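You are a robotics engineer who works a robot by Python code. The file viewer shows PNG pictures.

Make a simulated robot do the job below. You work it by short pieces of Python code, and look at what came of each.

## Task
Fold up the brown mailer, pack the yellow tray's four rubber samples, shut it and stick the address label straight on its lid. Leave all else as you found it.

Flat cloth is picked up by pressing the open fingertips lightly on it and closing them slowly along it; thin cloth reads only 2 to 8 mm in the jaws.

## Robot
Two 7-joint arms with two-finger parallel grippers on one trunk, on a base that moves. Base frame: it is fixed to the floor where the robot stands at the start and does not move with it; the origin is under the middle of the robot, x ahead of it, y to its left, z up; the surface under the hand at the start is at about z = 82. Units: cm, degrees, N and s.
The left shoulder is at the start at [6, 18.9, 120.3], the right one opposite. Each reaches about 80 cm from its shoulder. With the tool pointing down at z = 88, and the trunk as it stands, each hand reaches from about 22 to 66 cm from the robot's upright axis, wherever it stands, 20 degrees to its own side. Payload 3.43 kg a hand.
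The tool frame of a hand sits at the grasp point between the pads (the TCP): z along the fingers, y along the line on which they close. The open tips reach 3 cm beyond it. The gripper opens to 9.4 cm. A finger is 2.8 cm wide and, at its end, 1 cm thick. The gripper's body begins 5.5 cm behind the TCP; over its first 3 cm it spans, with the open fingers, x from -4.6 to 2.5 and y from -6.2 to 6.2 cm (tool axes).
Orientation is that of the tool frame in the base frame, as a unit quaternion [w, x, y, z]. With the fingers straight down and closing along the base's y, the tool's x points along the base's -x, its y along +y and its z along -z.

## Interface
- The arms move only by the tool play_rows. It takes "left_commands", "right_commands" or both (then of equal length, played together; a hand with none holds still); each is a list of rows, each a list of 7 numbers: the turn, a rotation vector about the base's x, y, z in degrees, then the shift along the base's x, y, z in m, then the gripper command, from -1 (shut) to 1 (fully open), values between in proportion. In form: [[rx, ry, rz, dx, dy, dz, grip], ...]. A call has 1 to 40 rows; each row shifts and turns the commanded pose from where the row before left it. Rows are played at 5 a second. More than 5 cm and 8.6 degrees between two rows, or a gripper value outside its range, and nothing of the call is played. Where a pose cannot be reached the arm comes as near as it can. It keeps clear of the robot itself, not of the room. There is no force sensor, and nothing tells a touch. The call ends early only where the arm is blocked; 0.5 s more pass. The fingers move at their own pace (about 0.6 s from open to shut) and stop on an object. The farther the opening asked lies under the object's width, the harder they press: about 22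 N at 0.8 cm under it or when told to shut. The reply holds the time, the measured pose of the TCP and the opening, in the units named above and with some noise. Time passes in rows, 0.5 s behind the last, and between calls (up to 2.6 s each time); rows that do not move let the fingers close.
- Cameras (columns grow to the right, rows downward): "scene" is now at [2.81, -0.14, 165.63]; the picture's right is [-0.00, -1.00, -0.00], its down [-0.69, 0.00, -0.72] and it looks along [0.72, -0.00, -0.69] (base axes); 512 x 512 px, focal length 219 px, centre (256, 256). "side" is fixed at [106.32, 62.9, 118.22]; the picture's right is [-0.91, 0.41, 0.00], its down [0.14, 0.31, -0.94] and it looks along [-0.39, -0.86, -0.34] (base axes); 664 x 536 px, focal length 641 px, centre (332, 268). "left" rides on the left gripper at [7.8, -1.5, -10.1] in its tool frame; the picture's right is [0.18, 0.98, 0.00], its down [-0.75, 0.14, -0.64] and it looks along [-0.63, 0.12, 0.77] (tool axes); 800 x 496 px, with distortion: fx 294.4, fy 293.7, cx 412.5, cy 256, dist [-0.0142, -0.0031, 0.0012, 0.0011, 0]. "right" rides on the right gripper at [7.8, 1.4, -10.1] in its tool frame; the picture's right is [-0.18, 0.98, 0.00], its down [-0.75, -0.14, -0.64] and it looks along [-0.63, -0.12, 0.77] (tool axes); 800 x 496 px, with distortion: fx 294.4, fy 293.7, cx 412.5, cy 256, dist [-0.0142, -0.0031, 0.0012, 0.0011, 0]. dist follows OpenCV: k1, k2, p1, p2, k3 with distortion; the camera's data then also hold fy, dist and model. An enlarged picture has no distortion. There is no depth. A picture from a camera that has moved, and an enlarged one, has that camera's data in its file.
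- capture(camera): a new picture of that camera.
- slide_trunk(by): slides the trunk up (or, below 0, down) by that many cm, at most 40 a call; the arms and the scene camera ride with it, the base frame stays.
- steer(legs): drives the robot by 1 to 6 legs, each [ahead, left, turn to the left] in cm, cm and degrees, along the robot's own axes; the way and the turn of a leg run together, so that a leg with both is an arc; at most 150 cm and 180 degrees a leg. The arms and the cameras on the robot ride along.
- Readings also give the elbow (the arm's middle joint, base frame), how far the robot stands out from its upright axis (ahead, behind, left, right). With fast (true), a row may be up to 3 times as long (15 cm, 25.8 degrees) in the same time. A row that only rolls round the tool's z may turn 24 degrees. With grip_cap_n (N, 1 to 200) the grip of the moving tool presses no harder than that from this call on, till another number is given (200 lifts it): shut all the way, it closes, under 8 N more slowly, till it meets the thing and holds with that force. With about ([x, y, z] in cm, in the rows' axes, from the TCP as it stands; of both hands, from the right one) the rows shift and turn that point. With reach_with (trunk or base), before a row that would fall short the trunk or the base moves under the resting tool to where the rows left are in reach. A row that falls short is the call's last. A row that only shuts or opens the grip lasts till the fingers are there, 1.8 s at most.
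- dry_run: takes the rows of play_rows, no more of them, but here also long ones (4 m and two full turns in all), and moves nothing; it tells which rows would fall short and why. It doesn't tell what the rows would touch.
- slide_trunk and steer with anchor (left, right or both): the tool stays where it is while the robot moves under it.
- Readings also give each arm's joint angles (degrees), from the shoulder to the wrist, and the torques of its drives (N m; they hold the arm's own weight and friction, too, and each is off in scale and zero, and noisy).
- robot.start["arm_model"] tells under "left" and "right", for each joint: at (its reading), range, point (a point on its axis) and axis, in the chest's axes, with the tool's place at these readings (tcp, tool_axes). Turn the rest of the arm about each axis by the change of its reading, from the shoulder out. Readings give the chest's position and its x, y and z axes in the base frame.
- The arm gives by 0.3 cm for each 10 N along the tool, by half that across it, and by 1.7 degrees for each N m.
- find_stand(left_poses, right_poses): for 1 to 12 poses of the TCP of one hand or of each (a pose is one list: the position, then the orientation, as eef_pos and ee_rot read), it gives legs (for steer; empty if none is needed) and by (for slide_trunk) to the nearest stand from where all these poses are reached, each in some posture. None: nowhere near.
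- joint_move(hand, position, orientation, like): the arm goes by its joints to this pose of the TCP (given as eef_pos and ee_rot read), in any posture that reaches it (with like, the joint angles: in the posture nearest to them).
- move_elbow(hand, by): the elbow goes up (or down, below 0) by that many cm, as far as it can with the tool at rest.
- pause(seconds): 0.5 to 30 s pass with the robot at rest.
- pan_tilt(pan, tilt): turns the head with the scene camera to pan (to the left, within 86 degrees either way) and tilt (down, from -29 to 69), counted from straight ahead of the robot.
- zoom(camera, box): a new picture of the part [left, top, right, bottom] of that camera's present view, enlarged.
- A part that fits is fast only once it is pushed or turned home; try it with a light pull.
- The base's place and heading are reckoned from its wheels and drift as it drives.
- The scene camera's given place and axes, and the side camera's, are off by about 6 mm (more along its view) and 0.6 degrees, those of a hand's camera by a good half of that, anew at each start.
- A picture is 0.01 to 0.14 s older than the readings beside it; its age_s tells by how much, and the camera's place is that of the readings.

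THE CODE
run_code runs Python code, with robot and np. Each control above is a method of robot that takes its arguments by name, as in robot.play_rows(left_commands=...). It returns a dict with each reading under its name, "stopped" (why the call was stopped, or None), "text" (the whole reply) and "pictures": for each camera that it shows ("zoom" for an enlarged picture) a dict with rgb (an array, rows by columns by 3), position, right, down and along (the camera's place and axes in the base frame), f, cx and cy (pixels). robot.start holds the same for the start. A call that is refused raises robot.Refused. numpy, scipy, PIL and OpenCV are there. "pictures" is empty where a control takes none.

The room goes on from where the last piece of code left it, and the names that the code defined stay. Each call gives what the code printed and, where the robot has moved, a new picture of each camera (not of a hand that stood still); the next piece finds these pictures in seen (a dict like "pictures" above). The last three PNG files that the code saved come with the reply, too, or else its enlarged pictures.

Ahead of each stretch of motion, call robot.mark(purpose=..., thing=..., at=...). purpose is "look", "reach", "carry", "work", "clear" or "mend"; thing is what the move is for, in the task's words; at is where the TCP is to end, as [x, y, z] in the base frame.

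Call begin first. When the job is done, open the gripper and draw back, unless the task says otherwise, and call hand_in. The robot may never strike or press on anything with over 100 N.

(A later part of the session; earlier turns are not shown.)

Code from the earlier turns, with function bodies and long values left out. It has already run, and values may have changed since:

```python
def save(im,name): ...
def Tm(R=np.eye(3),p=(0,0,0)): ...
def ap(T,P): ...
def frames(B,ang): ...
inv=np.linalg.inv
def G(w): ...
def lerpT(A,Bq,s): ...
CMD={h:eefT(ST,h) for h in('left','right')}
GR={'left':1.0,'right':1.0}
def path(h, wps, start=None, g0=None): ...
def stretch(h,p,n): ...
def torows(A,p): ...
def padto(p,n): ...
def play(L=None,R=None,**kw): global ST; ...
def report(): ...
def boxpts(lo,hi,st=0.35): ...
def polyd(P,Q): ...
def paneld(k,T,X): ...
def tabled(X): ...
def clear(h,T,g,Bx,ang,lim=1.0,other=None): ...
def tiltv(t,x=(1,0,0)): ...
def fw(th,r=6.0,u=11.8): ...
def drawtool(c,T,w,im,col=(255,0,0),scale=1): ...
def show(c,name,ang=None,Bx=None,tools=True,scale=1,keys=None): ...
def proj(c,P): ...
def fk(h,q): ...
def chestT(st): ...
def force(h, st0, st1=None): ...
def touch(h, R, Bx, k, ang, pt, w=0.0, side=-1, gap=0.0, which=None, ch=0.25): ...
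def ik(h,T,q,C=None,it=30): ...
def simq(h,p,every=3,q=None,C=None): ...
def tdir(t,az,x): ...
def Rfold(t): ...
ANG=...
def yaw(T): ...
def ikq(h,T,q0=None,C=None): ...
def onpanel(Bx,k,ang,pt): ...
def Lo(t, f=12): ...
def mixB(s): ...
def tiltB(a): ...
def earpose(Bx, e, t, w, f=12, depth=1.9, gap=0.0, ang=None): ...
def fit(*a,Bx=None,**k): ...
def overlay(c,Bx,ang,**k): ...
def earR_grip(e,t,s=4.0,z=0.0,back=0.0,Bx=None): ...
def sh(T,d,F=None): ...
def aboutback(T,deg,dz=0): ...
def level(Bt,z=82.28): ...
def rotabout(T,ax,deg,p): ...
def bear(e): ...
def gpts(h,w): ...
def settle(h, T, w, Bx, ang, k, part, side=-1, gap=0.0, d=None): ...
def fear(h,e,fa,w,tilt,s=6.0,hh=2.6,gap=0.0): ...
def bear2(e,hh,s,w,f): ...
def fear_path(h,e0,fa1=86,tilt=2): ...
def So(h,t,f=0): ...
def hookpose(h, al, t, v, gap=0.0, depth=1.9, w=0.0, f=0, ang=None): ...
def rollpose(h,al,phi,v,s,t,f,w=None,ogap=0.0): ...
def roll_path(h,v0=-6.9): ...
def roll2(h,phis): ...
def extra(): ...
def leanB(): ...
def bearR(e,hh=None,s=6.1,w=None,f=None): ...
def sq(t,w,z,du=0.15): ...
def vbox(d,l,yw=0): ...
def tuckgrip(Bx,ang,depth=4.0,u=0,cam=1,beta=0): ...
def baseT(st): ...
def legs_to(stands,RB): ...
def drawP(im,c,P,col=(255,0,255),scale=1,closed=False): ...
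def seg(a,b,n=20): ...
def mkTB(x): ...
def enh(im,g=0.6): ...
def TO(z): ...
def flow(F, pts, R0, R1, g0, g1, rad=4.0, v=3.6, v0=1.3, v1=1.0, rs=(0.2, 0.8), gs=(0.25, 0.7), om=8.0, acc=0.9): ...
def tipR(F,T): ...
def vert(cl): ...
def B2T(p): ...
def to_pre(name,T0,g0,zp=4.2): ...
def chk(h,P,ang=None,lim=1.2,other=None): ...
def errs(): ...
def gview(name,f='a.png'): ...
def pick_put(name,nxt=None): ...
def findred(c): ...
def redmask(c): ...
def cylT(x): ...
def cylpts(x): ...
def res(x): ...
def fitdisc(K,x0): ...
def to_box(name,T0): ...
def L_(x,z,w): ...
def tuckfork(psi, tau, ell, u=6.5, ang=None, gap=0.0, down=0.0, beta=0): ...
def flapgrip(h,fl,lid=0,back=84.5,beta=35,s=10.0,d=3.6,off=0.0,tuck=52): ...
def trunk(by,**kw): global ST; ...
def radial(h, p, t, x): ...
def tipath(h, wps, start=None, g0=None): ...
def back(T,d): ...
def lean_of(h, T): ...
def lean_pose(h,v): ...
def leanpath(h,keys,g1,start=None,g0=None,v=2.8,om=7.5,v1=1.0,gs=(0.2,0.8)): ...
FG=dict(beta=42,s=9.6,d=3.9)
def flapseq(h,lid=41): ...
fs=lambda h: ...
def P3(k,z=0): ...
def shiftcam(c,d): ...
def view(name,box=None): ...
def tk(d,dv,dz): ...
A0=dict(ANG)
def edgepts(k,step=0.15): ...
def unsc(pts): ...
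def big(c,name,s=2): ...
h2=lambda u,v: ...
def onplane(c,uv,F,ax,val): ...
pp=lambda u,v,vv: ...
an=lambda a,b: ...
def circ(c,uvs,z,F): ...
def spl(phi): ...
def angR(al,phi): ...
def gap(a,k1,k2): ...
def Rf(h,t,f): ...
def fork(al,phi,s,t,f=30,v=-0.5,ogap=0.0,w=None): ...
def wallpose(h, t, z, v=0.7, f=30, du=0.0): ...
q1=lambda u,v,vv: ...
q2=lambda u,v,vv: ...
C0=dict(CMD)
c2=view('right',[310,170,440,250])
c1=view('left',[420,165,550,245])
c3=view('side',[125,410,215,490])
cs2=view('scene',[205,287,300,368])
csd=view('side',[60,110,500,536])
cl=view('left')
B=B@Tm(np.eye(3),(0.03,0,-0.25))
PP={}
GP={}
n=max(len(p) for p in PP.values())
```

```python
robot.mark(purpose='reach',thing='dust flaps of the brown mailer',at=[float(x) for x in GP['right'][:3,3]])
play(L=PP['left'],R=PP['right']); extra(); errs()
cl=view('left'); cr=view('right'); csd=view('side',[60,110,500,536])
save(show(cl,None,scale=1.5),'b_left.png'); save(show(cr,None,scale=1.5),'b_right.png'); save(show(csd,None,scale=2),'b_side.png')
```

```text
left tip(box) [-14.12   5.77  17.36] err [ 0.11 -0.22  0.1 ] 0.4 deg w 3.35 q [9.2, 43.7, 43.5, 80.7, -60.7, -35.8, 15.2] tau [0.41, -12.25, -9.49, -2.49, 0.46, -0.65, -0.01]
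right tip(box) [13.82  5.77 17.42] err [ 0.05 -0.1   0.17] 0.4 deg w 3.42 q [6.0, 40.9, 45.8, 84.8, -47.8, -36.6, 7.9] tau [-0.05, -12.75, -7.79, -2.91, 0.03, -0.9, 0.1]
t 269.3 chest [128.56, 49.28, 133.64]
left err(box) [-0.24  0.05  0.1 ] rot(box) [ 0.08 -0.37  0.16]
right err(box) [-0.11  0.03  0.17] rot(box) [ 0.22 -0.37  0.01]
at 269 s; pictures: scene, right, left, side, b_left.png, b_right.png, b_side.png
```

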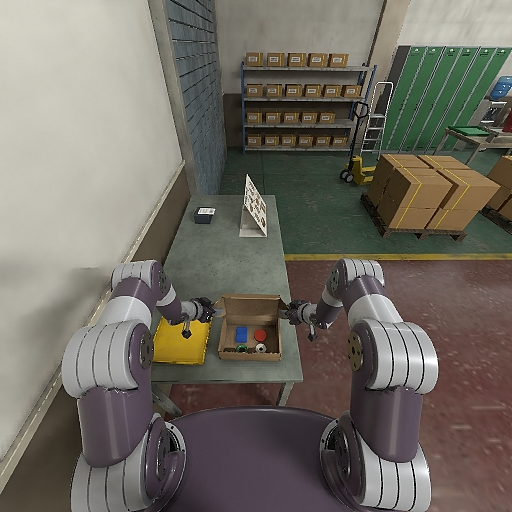

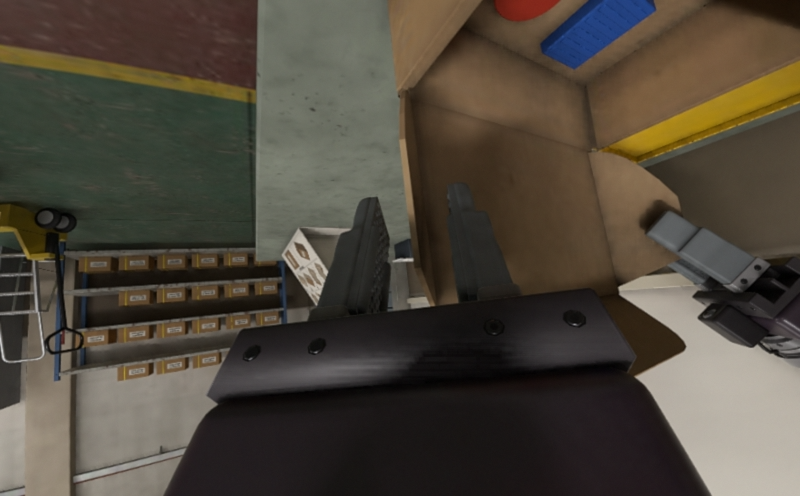

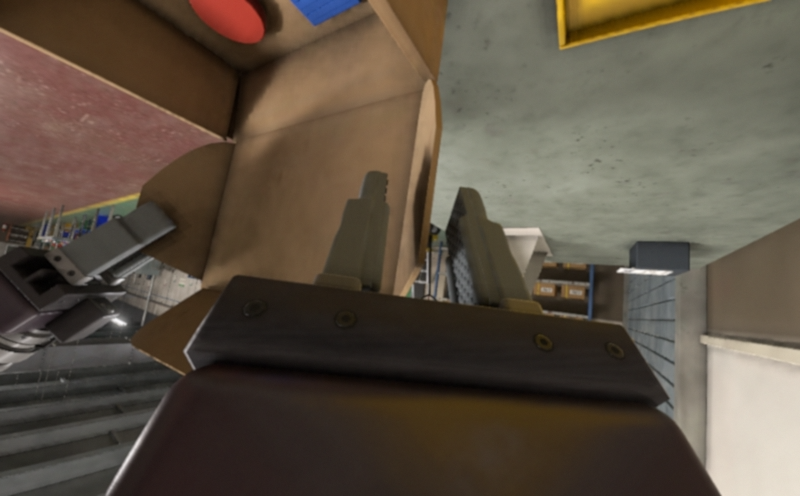

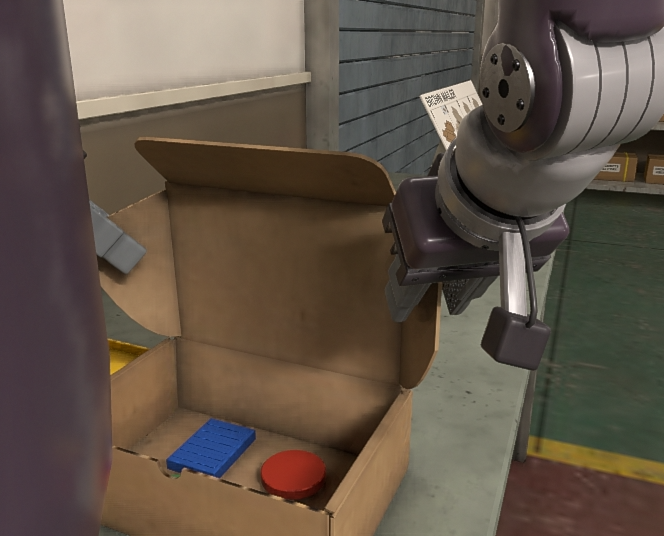

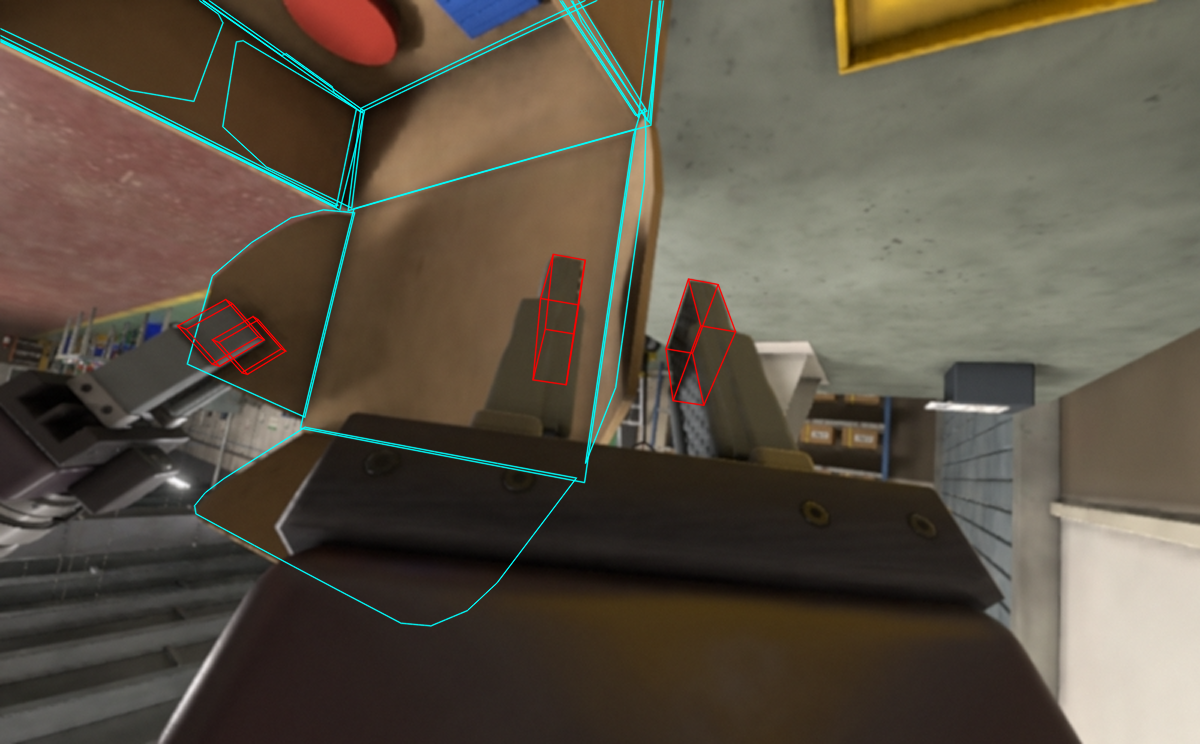

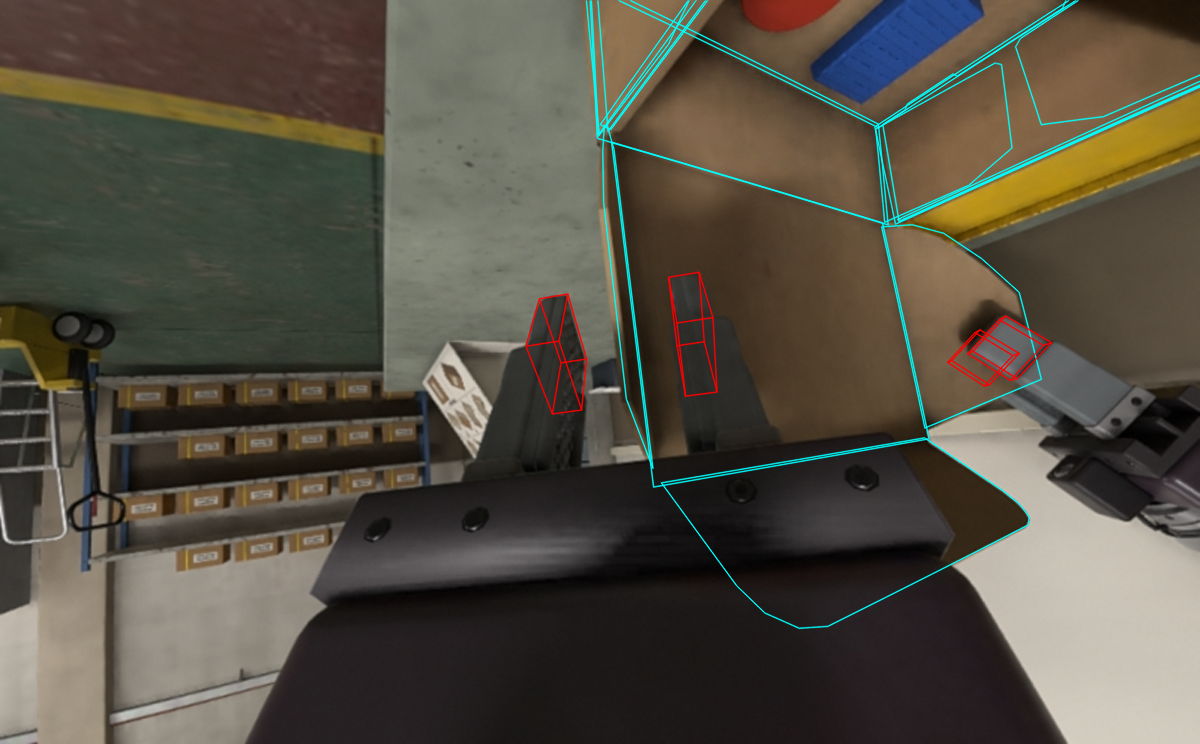

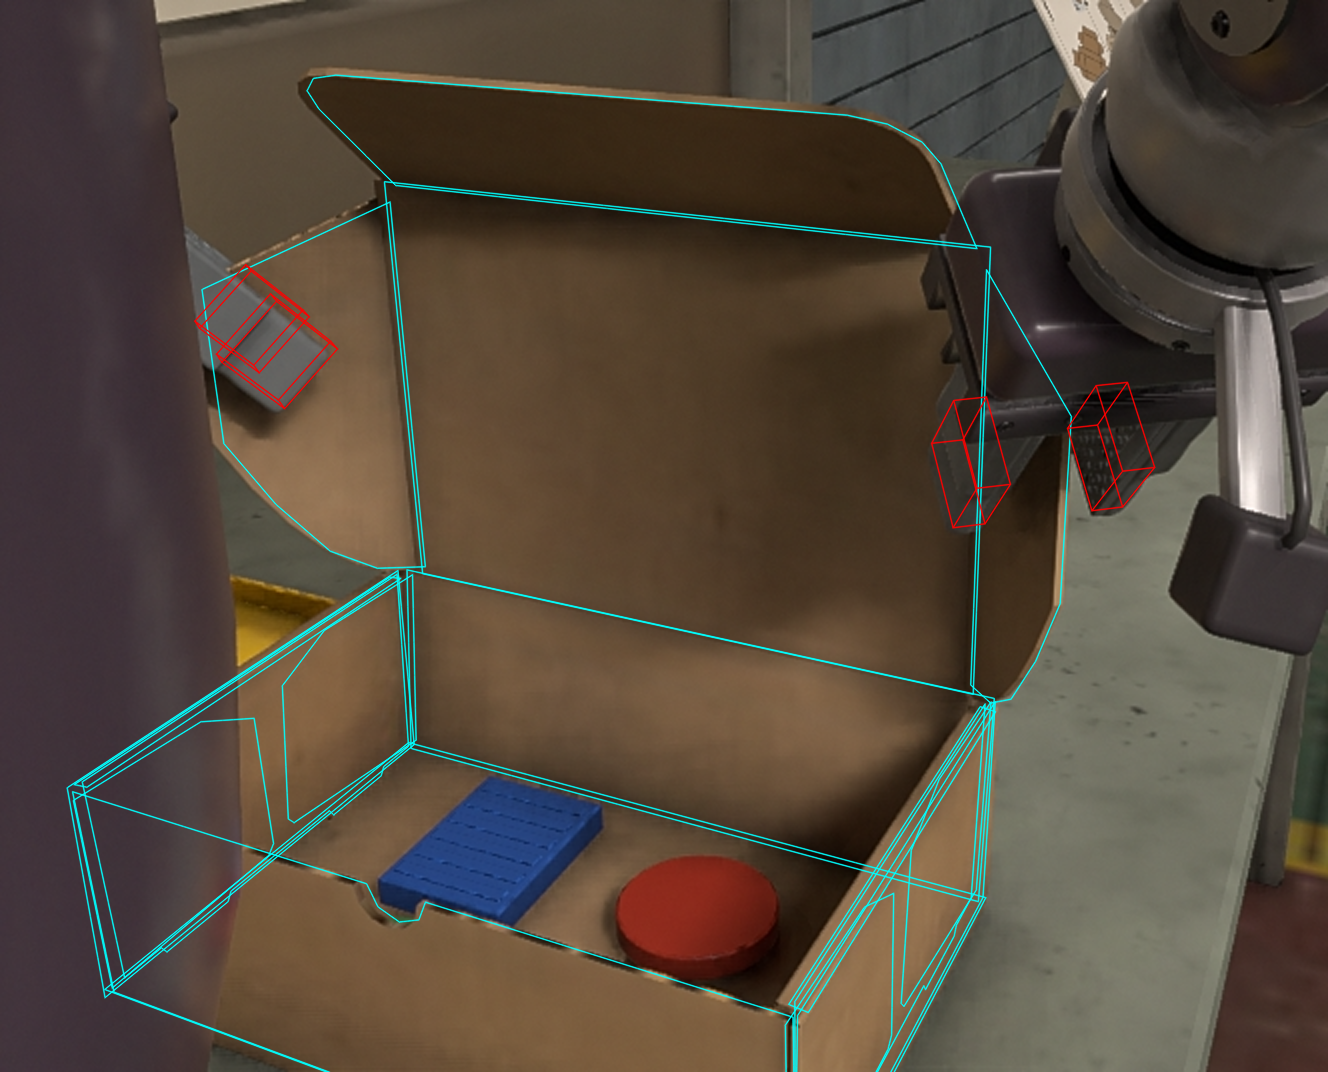

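```python
def fg(h,fl,lid,bias=(0,0,0),bk=84.3): return sh(flapgrip(h,fl,lid,bk,tuck=47,**FG)[0],bias)
PP={}
for h in('left','right'):
    wp=[(fg(h,fl,lid,b),-1,1.6,7.5) for fl,lid,b in[(66,7,(0,0,0)),(80,8,(0,-0.05,0)),(91,10,(0,-0.1,0.03)),(95,14,(0,-0.15,0.05)),(95,24,(0,-0.25,0.1))]]
    PP[h]=[(CMD[h],-1)]*2+path(h,wp,g0=-1)
n=max(len(p) for p in PP.values()); print(n,robot.dry_run(left_commands=torows(CMD['left'],padto(PP['left'],n)),right_commands=torows(CMD['right'],padto(PP['right'],n)))['text'])
robot.mark(purpose='work',thing='dust flaps and lid of the brown mailer',at=[float(x) for x in PP['right'][-1][0][:3,3]])
play(L=PP['left'],R=PP['right'],grip_cap_n=12); extra(); errs()
ANG.update(lid=24,dustL=95,dustR=95)
cl=view('left'); cr=view('right'); cs2=view('scene',[205,287,300,368])
save(show(cl,None,scale=1.5),'b_left.png'); save(show(cr,None,scale=1.5),'b_right.png'); save(show(cs2,None,scale=2),'b_scene.png')
```

```text
10 every row is in reach
left tip(box) [-11.34   1.94  15.68] err [ 0.15 -0.09 -0.02] 0.3 deg w 0.71 q [-17.4, 42.3, 67.6, 76.4, 17.6, -66.7, 4.0] tau [0.59, -10.05, -6.85, -0.83, 0.55, -0.84, 0.05]
right tip(box) [11.12  1.88 15.85] err [0.13 0.01 0.16] 0.7 deg w 0.67 q [-25.0, 44.3, 63.0, 79.8, 29.9, -66.3, 5.1] tau [0.27, -11.06, -5.8, -1.81, 0.15, -1.11, 0.17]
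t 273.1 chest [128.55, 49.28, 133.56]
left err(box) [-0.17 -0.06 -0.02] rot(box) [ 0.24  0.09 -0.19]
right err(box) [-0.08 -0.1   0.16] rot(box) [-0.14 -0.71 -0.07]
at 273 s; pictures: scene, right, left, side, b_left.png, b_right.png, b_scene.png
```

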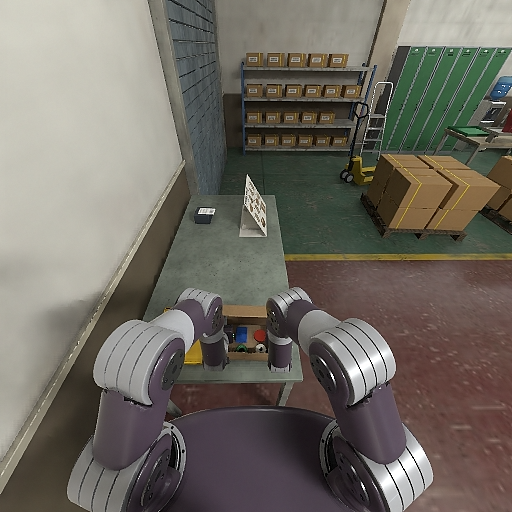

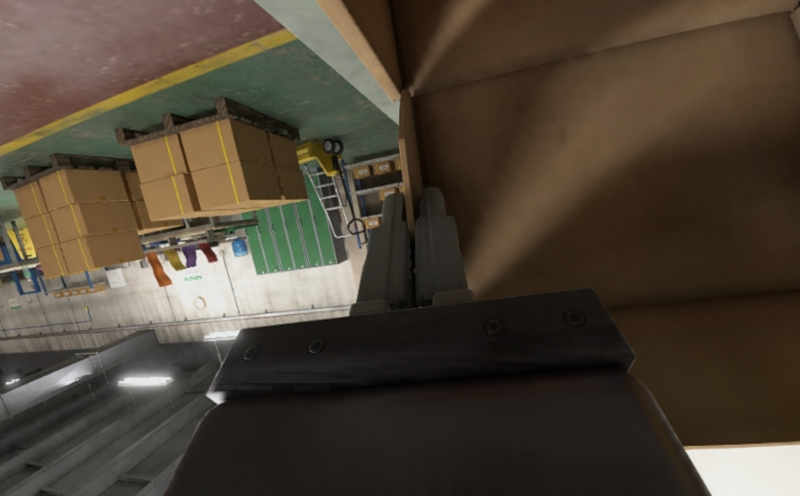

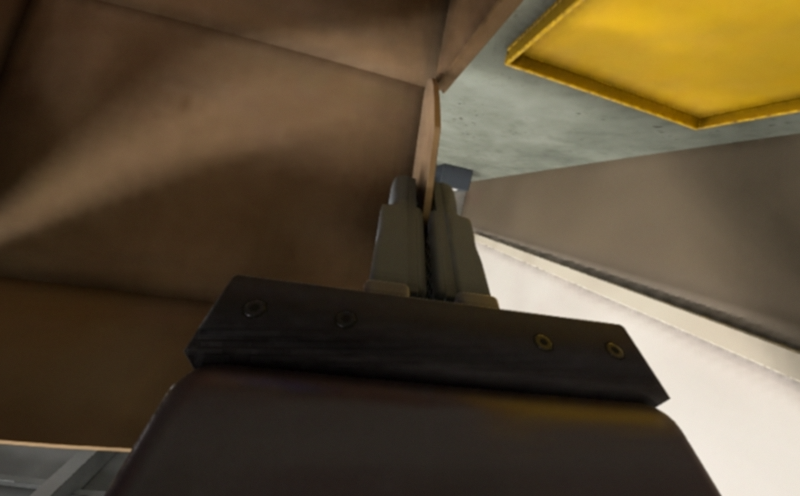

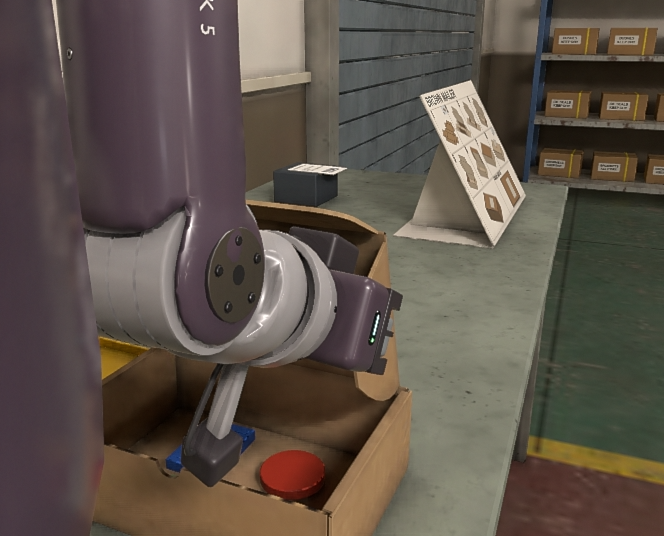

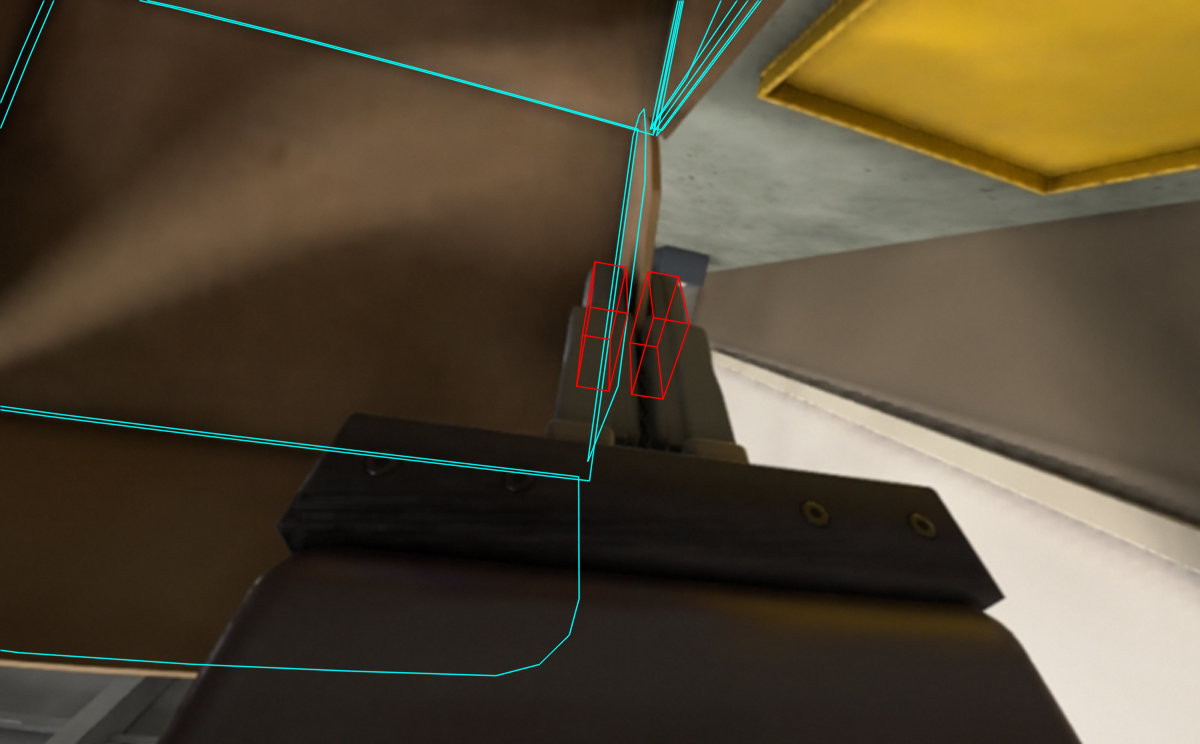

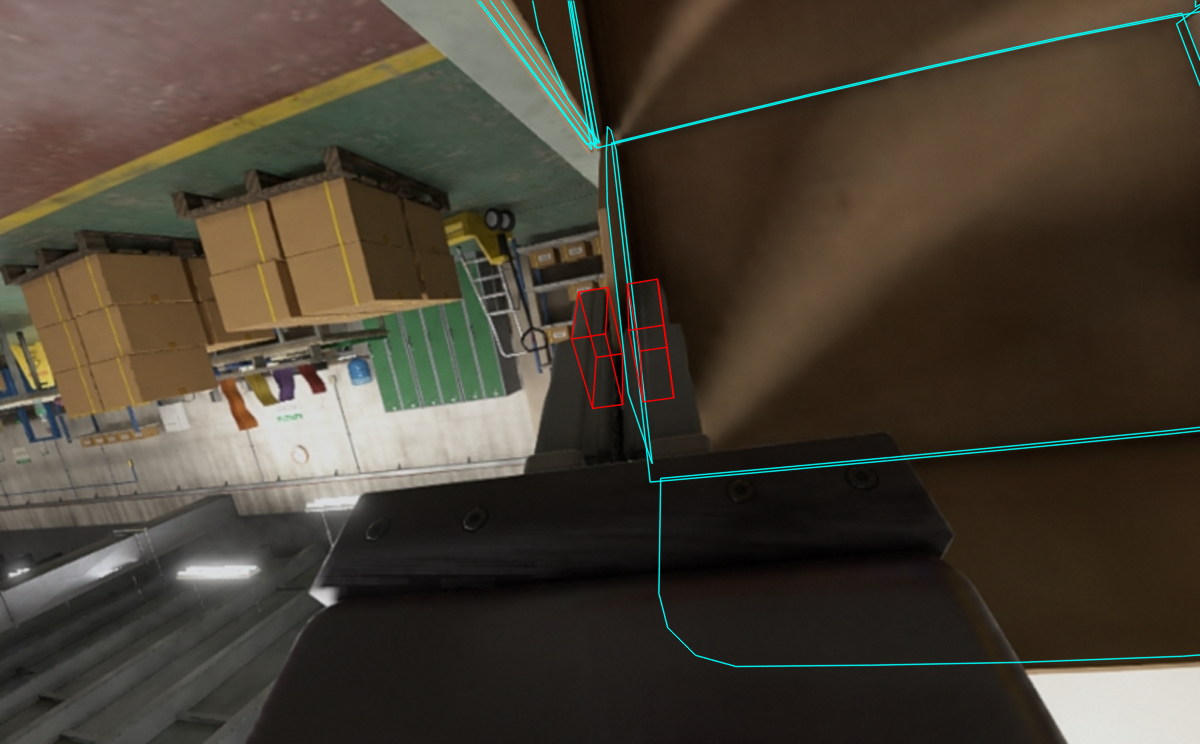

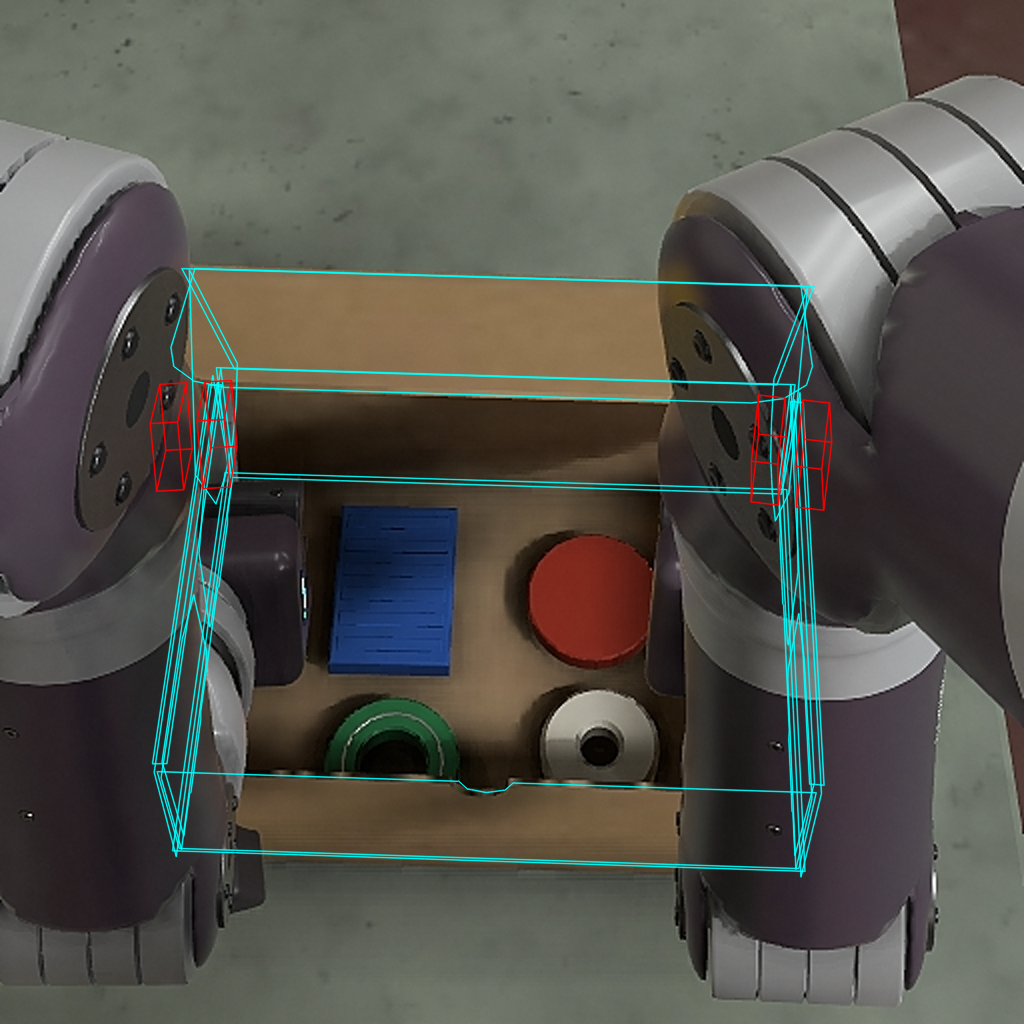

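```python
c2=view('right',[330,30,490,160]); big(c2,'d_right.png'); c1=view('left',[360,20,520,150]); big(c1,'d_left.png')
c3=view('side',[330,350,440,450]); big(c3,'d_side.png')
for h in('left','right'):
    for lid in(36,51):
        T=fg(h,94,lid,(0,-0.35,0.12)); print(h,lid,[r for r in clear(h,T,G(0.7),B,{**ANG,'lid':lid},2.2) if 'dust' not in r])
```

```text
left 36 ['body/tuck 1.66']
left 51 ['body/tuck 1.56', 'cam/table 1.64']
right 36 ['body/tuck 1.66']
right 51 ['body/tuck 1.56', 'cam/table 1.64']
at 273 s; pictures: d_right.png, d_left.png, d_side.png
```

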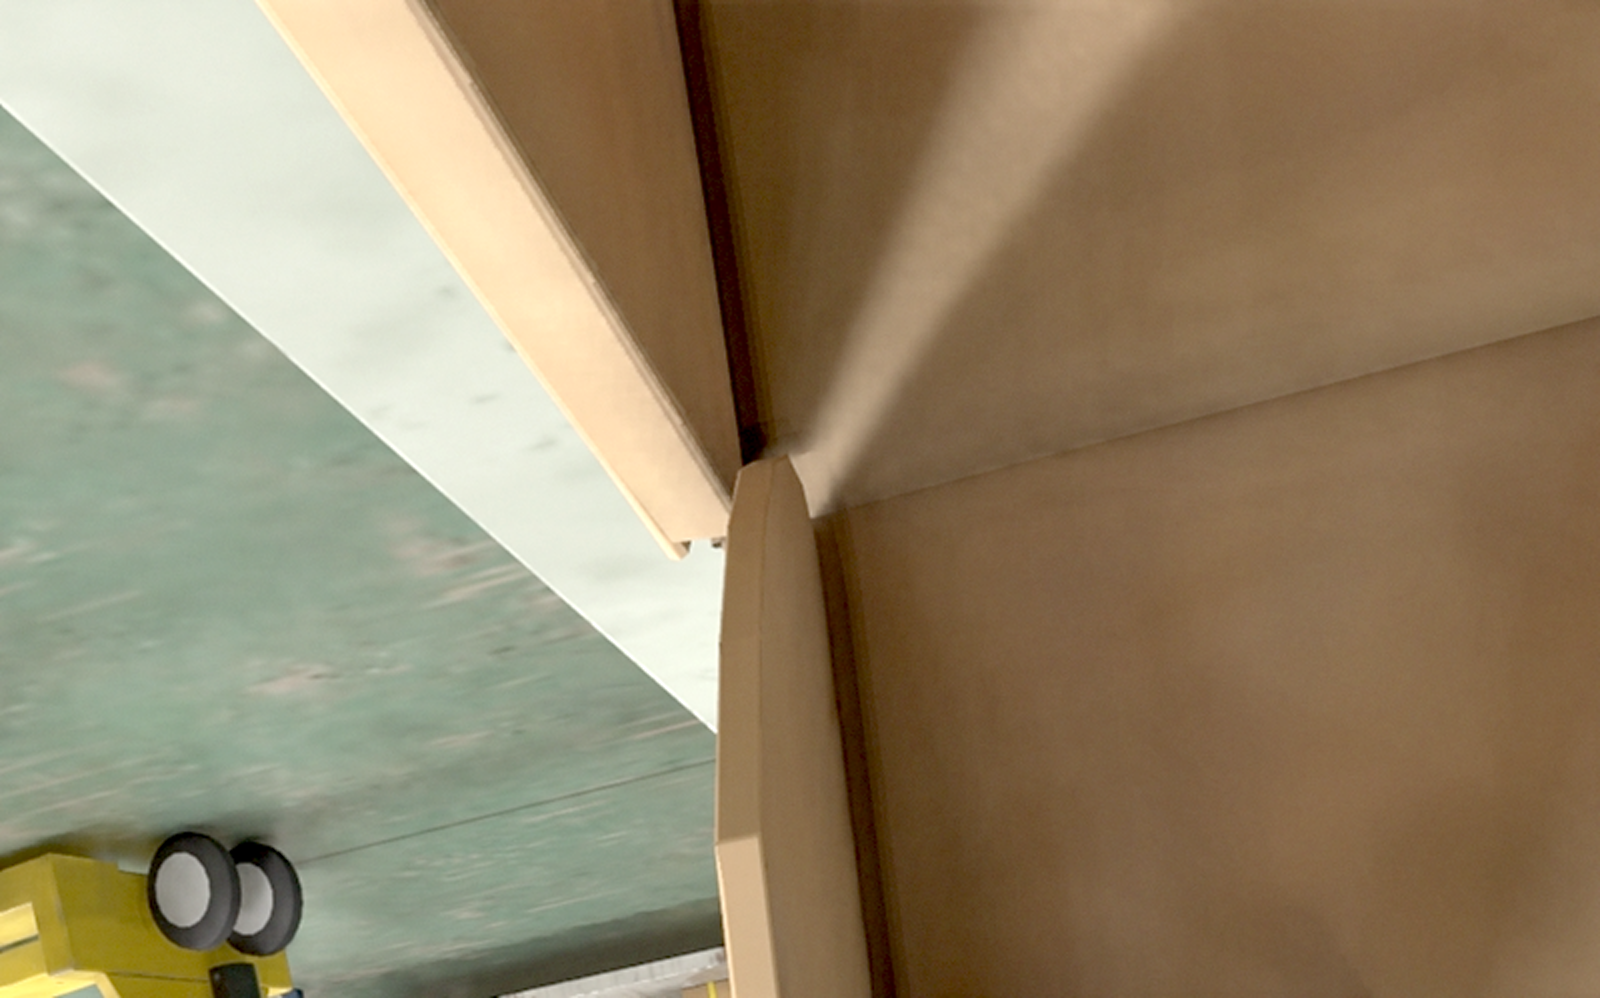

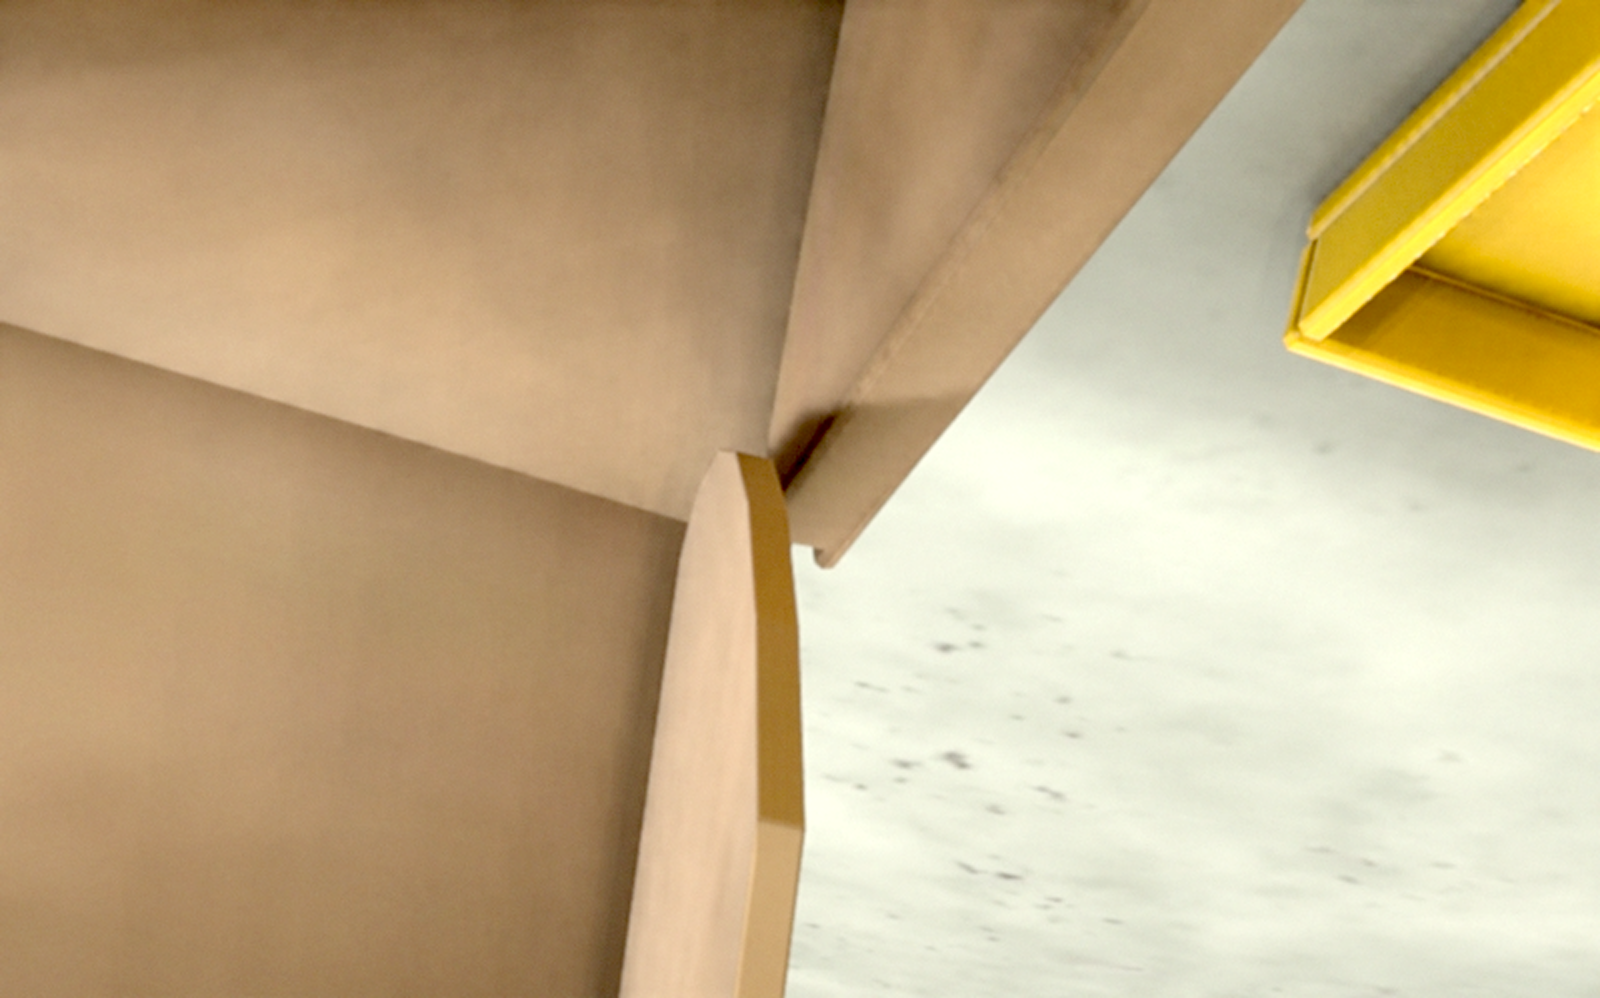

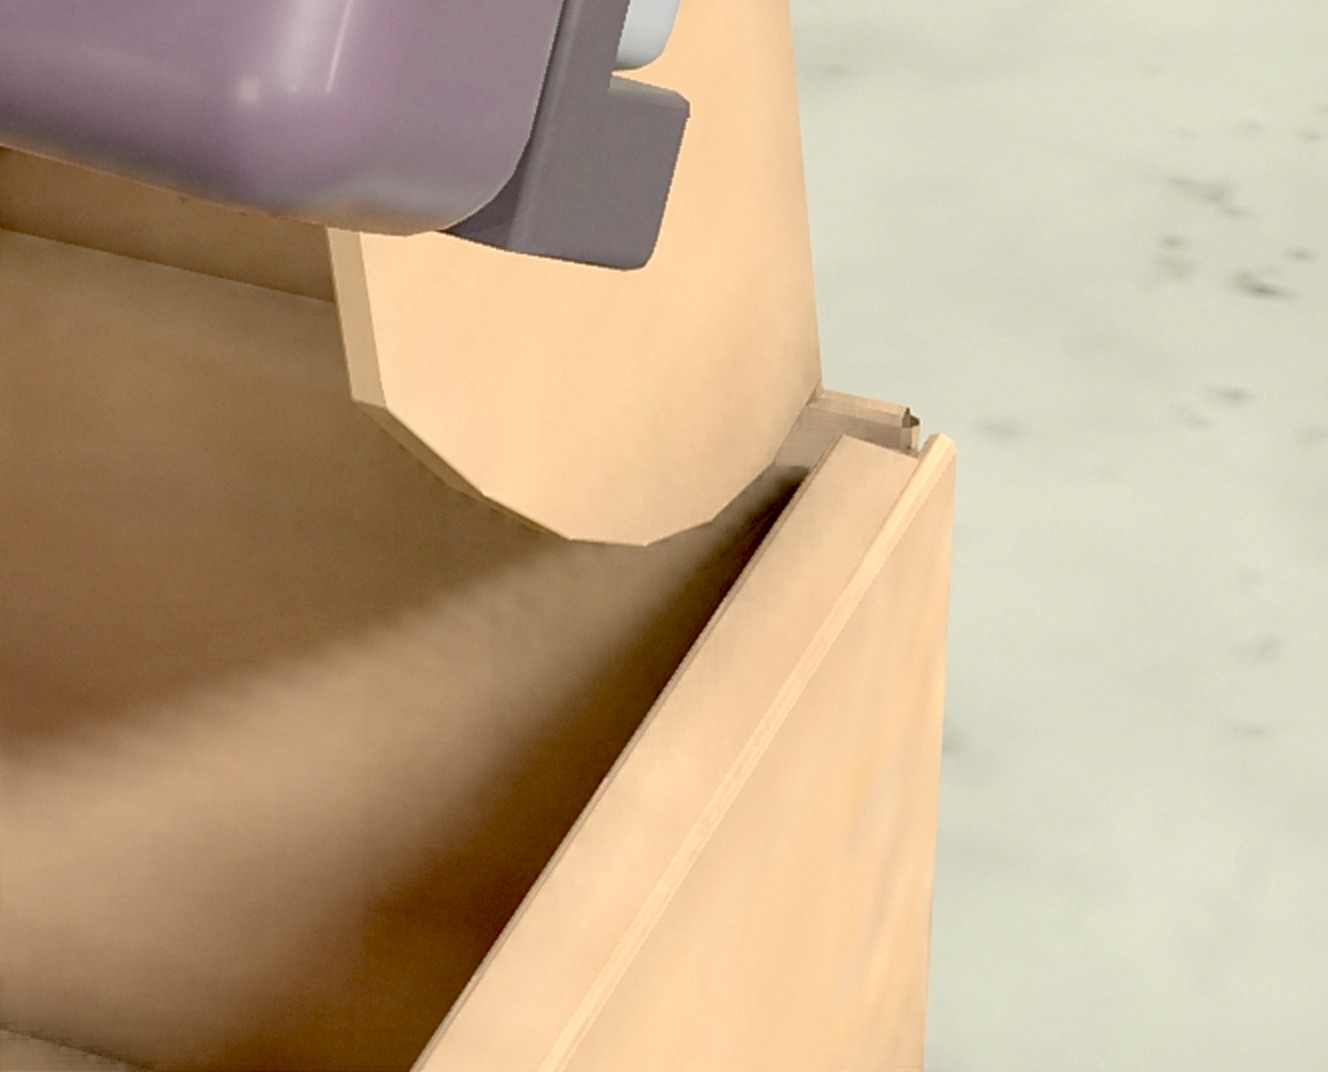

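```python
PP={}
for h,du in(('left',0.1),('right',0)):
    PP[h]=path(h,[(fg(h,fl,lid,(du,)+b),-1,1.4,5.5) for fl,lid,b in[(95,33,(-0.3,0.1)),(95,42,(-0.35,0.1)),(94,51,(-0.35,0.1))]])
n=max(len(p) for p in PP.values()); print(n,robot.dry_run(left_commands=torows(CMD['left'],padto(PP['left'],n)),right_commands=torows(CMD['right'],padto(PP['right'],n)))['text'])
robot.mark(purpose='work',thing='lid of the brown mailer',at=[float(x) for x in PP['right'][-1][0][:3,3]])
play(L=PP['left'],R=PP['right']); extra(); errs()
ANG.update(lid=51,dustL=94,dustR=94)
cl=view('left'); cr=view('right'); cs2=view('scene',[205,287,300,368])
save(show(cl,None,scale=1.5),'b_left.png'); save(show(cr,None,scale=1.5),'b_right.png'); save(show(cs2,None,scale=2),'b_scene.png')
```

```text
5 every row is in reach
left tip(box) [-11.33  -1.    11.93] err [ 0.15 -0.14  0.12] 0.7 deg w 0.71 q [-20.9, 76.6, 70.9, 43.9, 21.1, -98.6, 6.9] tau [0.82, -8.66, -2.9, 0.08, 0.45, -0.55, 0.04]
right tip(box) [11.17 -1.15 11.98] err [0.19 0.04 0.21] 0.5 deg w 0.66 q [-32.3, 77.9, 63.8, 51.3, 38.1, -97.5, 10.4] tau [0.07, -10.88, -2.83, -0.44, -0.04, -0.96, 0.11]
t 274.7 chest [128.55, 49.3, 133.54]
left err(box) [-0.2  -0.03  0.12] rot(box) [ 0.63 -0.05 -0.28]
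right err(box) [-0.09 -0.18  0.21] rot(box) [-0.12 -0.38 -0.23]
at 275 s; pictures: scene, right, left, side, b_left.png, b_right.png, b_scene.png
```

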